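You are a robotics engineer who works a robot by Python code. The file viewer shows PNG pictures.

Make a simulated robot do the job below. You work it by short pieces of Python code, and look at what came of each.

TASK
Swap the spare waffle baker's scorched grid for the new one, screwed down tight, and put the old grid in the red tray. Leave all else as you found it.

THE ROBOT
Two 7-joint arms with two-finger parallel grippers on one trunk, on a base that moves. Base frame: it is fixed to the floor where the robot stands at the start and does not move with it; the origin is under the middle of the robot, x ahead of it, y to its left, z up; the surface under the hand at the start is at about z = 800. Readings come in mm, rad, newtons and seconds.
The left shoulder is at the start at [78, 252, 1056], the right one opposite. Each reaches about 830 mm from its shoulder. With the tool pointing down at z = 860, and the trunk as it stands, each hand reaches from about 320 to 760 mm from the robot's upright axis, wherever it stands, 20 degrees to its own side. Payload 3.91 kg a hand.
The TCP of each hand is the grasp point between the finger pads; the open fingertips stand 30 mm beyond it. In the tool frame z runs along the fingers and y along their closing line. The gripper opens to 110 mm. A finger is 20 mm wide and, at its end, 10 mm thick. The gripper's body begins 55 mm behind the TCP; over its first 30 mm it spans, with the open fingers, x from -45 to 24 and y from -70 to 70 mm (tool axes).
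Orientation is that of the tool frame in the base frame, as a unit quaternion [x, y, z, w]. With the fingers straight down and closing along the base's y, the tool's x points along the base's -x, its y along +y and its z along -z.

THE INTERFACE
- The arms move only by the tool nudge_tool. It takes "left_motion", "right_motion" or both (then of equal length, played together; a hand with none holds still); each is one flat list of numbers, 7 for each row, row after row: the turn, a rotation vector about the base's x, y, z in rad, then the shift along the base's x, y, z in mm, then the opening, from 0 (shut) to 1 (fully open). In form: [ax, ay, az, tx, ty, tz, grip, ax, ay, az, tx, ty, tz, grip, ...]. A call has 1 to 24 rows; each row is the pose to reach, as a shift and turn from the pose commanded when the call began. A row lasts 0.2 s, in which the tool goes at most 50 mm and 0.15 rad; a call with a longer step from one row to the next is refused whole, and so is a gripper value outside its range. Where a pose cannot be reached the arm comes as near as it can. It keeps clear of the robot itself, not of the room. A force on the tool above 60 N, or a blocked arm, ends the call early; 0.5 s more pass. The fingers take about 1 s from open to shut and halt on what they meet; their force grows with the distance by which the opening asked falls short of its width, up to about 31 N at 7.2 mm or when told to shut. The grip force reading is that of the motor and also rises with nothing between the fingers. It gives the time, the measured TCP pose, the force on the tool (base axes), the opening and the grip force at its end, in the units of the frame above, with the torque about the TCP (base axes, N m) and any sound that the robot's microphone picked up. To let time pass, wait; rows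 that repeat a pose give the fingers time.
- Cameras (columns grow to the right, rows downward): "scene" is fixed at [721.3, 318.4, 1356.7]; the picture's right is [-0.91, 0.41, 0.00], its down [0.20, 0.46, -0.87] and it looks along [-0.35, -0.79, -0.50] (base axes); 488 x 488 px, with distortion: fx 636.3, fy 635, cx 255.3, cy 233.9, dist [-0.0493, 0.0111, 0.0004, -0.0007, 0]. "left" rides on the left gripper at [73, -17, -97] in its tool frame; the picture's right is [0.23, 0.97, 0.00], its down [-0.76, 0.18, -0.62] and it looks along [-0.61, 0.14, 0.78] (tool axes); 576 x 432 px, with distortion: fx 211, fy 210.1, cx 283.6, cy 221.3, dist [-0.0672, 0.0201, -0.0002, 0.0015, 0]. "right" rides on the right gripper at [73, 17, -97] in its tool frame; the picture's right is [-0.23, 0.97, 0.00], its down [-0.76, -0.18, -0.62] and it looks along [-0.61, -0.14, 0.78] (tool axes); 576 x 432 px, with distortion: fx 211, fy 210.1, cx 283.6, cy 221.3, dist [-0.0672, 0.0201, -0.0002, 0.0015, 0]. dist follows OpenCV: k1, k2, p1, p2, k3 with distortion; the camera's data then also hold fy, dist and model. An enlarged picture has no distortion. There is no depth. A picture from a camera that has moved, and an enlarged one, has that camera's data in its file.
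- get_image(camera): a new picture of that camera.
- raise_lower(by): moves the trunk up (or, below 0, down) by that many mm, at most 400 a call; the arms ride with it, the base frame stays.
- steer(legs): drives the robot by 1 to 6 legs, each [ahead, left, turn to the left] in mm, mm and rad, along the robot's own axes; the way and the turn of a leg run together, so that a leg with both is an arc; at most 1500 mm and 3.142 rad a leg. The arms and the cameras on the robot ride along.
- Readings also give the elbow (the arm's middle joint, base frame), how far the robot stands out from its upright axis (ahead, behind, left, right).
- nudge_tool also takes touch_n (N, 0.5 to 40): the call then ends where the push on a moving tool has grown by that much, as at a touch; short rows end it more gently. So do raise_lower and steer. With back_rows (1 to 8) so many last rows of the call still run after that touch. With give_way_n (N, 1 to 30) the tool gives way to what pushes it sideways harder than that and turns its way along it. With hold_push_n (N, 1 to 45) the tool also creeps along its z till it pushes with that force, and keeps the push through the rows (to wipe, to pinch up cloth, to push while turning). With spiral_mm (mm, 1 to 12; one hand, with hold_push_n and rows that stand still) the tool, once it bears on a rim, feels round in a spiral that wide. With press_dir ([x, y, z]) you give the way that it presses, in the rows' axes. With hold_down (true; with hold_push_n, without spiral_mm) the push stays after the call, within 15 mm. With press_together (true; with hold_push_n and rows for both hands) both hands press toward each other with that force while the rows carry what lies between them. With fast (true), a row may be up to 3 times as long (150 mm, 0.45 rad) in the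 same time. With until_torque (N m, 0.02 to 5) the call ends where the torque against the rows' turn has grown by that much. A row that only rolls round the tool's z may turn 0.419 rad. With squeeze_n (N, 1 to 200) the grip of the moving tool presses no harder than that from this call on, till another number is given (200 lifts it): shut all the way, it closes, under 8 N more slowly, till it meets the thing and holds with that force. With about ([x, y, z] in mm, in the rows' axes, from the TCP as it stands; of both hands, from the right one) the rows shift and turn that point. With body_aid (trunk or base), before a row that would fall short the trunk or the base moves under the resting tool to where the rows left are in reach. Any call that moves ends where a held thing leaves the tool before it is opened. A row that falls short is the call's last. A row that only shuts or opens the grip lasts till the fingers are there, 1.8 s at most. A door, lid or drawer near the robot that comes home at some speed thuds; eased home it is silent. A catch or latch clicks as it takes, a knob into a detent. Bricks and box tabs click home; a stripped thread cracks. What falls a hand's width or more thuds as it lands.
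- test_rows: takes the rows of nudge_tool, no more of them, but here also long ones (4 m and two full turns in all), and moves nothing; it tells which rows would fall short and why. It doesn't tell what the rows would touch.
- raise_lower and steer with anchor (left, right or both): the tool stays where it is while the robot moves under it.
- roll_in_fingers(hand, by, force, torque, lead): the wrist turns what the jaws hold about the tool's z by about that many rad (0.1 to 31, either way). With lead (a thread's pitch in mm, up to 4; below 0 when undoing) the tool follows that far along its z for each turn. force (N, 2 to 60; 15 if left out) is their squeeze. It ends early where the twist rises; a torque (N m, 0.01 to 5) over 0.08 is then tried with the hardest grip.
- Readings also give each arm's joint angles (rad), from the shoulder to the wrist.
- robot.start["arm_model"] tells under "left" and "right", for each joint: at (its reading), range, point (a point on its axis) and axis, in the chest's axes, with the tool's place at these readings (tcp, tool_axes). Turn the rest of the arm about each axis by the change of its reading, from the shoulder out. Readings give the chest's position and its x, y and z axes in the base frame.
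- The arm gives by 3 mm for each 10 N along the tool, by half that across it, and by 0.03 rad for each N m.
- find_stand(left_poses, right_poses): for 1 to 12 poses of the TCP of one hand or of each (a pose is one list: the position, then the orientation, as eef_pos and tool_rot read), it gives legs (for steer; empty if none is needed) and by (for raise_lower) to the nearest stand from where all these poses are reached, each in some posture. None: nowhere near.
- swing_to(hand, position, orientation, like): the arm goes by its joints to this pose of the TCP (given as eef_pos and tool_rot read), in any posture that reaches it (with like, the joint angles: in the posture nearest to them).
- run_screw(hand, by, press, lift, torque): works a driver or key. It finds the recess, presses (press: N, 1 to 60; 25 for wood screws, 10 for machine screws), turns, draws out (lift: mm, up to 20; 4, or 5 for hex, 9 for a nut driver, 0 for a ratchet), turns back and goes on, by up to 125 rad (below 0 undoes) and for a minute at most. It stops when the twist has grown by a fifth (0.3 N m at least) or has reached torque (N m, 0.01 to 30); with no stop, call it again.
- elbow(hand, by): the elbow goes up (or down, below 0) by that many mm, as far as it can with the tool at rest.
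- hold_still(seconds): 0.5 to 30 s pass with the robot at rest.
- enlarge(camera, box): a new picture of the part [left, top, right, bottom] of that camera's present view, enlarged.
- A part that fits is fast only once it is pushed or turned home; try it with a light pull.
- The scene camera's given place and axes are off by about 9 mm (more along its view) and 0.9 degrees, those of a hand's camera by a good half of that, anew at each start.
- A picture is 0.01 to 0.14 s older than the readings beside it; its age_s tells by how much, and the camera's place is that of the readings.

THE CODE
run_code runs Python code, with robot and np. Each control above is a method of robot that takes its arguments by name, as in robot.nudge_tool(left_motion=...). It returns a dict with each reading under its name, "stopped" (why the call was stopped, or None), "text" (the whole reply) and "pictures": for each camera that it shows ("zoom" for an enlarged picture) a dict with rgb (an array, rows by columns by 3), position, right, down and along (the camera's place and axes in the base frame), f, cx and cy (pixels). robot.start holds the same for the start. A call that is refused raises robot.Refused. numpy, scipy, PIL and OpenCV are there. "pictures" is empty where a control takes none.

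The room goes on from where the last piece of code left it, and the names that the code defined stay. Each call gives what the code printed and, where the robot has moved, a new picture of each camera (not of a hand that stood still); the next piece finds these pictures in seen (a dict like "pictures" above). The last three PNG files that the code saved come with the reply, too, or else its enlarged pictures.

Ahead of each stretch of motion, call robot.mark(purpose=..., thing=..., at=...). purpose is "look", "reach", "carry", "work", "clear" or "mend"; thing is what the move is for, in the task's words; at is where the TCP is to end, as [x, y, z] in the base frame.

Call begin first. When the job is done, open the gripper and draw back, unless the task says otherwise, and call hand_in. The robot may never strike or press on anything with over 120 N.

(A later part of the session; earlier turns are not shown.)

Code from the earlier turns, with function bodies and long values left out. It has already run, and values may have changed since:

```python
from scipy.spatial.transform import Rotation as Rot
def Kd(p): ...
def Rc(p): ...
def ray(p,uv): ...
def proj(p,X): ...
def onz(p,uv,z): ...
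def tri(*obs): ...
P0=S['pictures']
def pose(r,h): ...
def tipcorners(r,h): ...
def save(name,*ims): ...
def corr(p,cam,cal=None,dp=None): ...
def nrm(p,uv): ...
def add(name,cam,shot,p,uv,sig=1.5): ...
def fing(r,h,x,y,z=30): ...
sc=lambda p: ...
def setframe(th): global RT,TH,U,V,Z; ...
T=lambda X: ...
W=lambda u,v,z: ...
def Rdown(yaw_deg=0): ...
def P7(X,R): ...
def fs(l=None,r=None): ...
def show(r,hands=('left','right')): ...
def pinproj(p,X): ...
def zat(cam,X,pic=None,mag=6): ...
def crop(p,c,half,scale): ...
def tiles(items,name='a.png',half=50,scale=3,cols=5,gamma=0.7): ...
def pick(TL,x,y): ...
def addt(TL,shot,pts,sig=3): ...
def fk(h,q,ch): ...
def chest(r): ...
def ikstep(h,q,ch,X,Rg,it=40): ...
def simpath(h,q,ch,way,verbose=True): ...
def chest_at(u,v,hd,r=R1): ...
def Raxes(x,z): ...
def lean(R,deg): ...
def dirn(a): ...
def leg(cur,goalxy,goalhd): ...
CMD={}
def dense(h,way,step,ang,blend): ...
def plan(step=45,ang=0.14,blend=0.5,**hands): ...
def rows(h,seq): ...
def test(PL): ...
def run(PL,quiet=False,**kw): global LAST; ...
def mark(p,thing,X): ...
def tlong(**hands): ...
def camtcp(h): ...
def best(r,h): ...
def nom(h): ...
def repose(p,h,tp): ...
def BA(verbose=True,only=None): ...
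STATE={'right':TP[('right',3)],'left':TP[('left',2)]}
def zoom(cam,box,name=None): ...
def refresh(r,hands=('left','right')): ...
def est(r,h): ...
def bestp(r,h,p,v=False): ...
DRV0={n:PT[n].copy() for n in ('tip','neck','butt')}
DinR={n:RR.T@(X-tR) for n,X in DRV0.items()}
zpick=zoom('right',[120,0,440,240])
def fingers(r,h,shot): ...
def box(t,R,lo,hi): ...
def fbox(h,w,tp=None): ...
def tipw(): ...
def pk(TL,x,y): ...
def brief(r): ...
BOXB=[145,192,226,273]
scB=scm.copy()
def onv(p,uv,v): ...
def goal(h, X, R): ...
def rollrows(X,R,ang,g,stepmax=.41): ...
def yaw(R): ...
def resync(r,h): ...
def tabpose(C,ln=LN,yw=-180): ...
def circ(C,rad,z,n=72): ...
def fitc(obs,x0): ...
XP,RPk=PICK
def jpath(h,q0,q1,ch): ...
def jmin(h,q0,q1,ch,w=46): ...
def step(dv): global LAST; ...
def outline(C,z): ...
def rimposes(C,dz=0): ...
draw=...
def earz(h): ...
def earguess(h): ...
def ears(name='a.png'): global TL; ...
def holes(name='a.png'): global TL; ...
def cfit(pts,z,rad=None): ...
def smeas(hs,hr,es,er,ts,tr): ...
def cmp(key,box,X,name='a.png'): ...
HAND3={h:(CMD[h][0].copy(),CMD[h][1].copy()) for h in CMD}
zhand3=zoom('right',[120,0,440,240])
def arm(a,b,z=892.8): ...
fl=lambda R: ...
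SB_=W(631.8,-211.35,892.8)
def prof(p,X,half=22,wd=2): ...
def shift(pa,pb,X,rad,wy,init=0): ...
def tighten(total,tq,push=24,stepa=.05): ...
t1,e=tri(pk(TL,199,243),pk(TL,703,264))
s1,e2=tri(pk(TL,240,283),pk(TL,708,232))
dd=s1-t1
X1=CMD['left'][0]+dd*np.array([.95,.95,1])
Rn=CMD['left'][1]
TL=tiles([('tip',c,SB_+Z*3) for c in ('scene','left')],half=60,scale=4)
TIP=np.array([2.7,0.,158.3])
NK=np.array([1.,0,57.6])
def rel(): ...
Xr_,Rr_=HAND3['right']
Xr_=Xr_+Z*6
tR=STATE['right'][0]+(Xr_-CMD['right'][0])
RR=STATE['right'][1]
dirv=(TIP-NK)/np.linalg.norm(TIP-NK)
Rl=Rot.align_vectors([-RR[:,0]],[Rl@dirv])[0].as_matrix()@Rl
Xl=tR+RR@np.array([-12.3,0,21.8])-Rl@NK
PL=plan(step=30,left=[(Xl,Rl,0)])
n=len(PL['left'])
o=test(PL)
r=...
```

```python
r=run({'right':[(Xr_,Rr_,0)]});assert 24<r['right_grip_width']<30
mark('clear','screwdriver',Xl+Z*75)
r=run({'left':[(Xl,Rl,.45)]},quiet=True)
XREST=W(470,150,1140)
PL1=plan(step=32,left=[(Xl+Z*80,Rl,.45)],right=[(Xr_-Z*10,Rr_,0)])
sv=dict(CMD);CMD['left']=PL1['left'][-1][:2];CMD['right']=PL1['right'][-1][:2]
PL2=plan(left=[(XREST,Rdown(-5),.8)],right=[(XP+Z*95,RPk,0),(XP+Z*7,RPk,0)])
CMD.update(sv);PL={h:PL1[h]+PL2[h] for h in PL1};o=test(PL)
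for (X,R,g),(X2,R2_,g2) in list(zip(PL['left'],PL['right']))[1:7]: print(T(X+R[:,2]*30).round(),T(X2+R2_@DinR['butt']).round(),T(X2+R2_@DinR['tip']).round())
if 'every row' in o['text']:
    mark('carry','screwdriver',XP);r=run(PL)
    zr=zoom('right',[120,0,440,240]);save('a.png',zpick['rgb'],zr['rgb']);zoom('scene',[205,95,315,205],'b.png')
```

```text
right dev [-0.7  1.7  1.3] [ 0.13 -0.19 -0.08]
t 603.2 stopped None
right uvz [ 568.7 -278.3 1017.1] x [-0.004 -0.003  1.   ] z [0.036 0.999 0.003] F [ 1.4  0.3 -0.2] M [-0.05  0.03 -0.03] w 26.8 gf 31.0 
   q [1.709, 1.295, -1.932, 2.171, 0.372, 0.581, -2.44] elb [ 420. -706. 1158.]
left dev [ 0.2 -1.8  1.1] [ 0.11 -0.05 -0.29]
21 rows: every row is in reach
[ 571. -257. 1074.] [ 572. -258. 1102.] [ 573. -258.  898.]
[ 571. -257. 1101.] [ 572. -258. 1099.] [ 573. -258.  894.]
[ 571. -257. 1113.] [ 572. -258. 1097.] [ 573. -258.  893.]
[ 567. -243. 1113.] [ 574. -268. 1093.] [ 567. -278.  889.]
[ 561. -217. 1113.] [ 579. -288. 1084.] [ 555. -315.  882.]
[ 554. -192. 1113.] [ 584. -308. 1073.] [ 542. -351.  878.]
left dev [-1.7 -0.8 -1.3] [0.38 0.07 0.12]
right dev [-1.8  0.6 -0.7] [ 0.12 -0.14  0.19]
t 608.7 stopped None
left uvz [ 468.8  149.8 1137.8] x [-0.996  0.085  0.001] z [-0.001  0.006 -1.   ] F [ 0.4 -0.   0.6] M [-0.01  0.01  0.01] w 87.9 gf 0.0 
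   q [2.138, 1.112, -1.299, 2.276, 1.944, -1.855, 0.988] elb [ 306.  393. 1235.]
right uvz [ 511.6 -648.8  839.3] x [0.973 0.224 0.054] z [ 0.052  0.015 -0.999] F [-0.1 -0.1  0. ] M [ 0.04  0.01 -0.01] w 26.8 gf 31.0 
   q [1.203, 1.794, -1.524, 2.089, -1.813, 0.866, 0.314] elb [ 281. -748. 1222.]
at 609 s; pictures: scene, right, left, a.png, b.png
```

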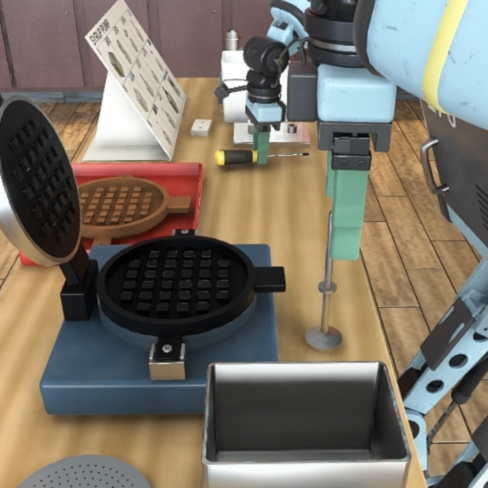

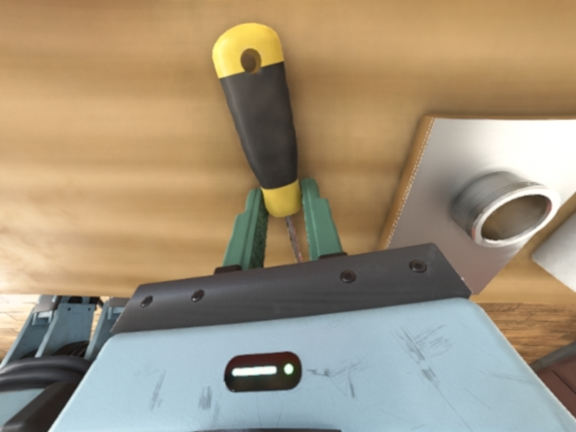

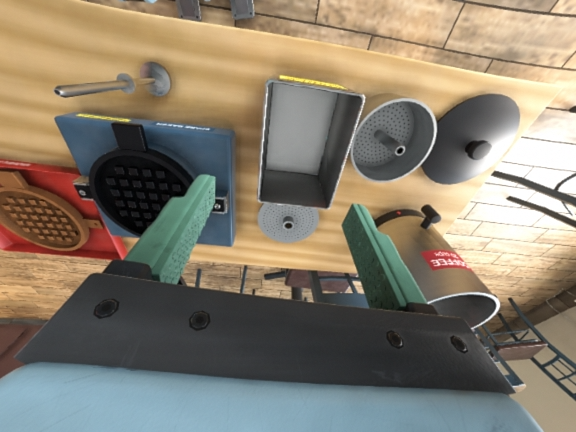

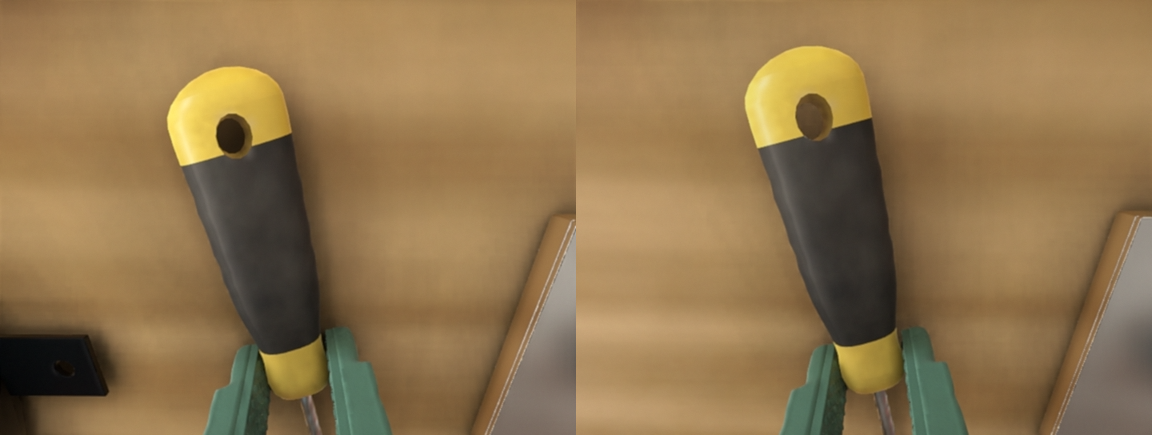

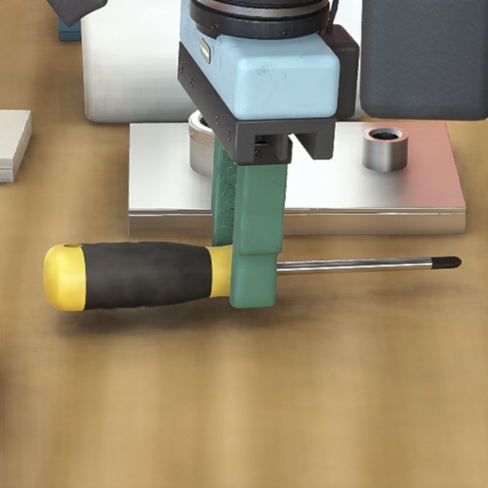

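```python
r=run({'right':[(XP+Z*z,RPk,0) for z in (3.5,1.5,0,-1.2)]},touch_n=2.5)
X0,R0_=CMD['right']
mark('clear','screwdriver',X0+Z*170)
r=run({'right':[(X0,R0_,.45)]},quiet=True)
PL=plan(right=[(X0+Z*170,None,.8)]);o=test(PL)
if 'every row' in o['text']: r=run(PL)
refresh(r)
fin=robot.get_image(camera='scene')['pictures']['scene'];GAM=1
save('a.png',draw(P0['scene'],scale=1.5),draw(fin,scale=1.5))
GAM=.75;save('b.png',draw(zoom('scene',[80,210,300,430])),draw(zoom('scene',[15,120,215,320])),draw(zoom('scene',[180,95,320,235])))
GAM=1;zc=zoom('right',[160,30,440,240]);save('c.png',draw(corr(zc,'right'),[np.array([DRV0['butt'],DRV0['tip']])]))
```

```text
right dev [-0.9  0.8  0.2] [ 0.12 -0.15  0.22]
!! ['t: 610.3', "right joints allow a turn about the tool's z of: [2.618, -3.316]", "stopped in row 4 (right hand): the force on the tool changed by as much as was asked; the commanded pose now lies on the row's line, as far along as the tool got"]
t 610.3 stopped stopped in row 4 (right hand): the force on the tool changed by as much as was asked; the commanded pose now lies on the row's line, as far along as the tool got
right uvz [ 511.5 -648.6  832.4] x [0.973 0.226 0.054] z [ 0.052  0.015 -0.999] F [-0.3  1.5  0.3] M [-0.04 -0.01  0.03] w 26.8 gf 30.7 
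   q [1.194, 1.778, -1.532, 2.075, -1.827, 0.852, 0.323] elb [ 283. -747. 1221.]
right dev [-0.  -0.1 -0. ] [-0. -0. -0.]
5 rows: every row is in reach
right dev [0.9 2.7 0.4] [-0.2   0.06  0.1 ]
t 612.5 stopped None
right uvz [ 513.8 -645.1 1002.6] x [0.972 0.228 0.052] z [ 0.051  0.01  -0.999] F [ 0.6 -0.5 -0.3] M [-0.03  0.01 -0.01] w 88.5 gf 0.1 
   q [1.353, 2.016, -1.173, 2.229, -1.473, 1.269, 0.176] elb [ 215. -735. 1263.]
at 612 s; pictures: scene, right, a.png, b.png, c.png
```

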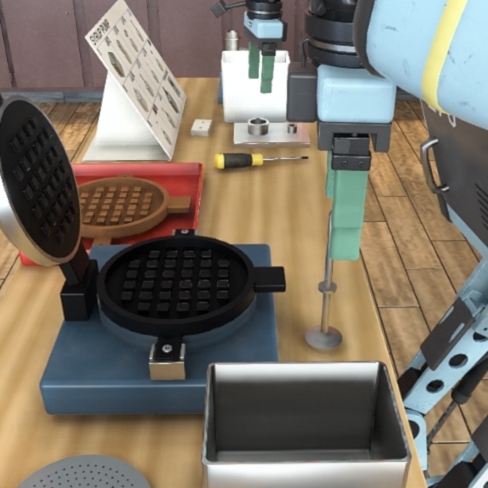

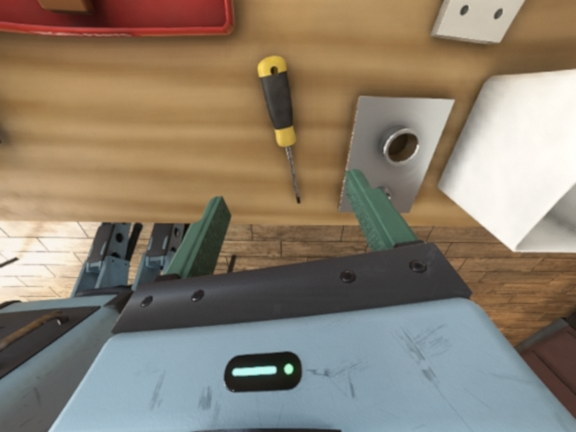

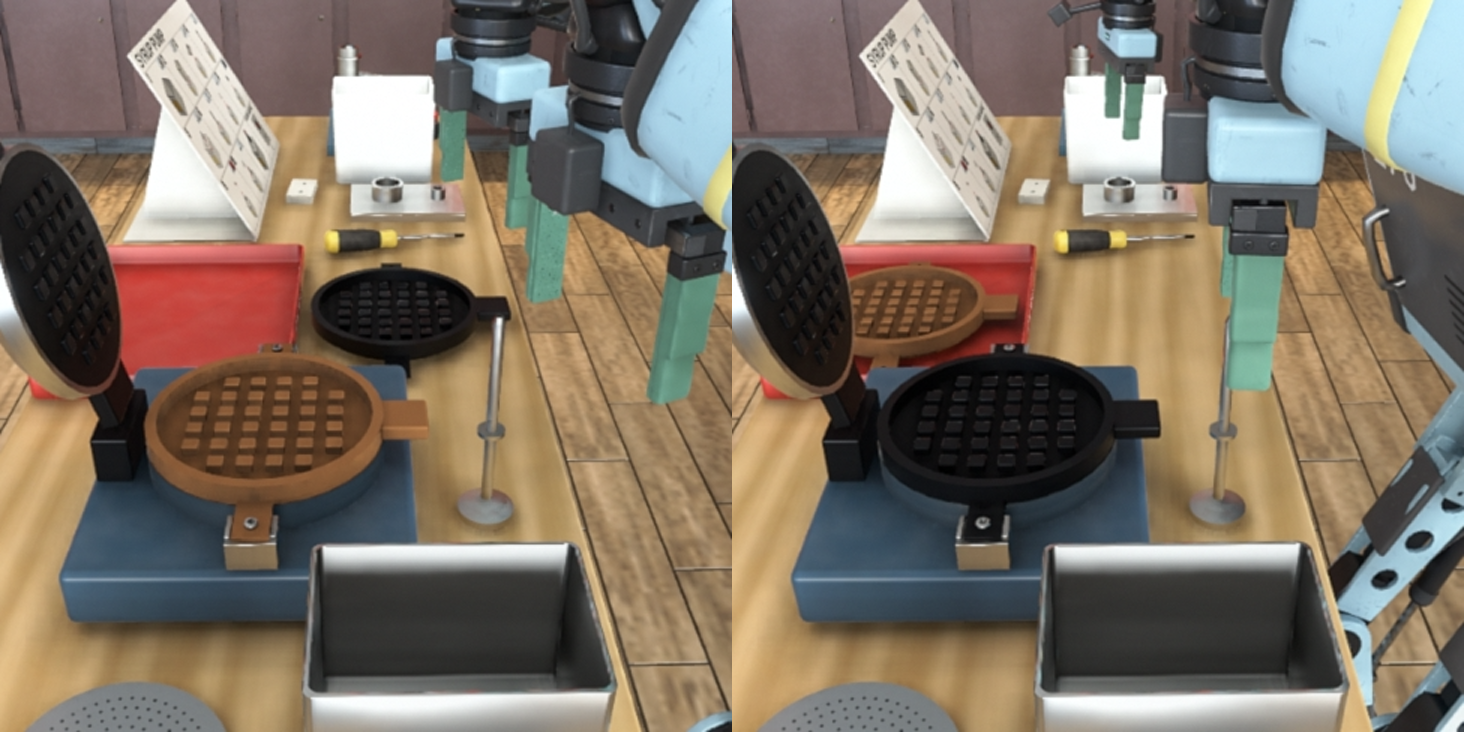

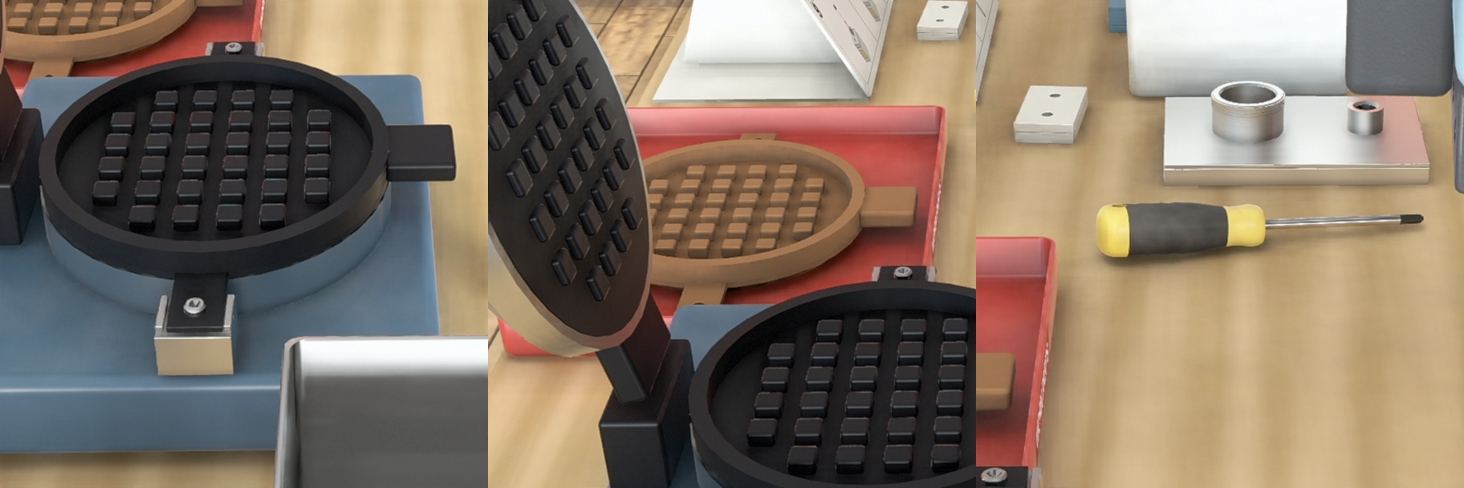

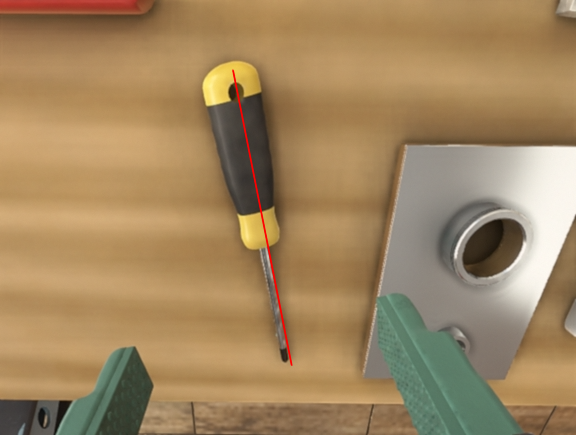

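Request:
hand_in()

```text
Handed in.
```

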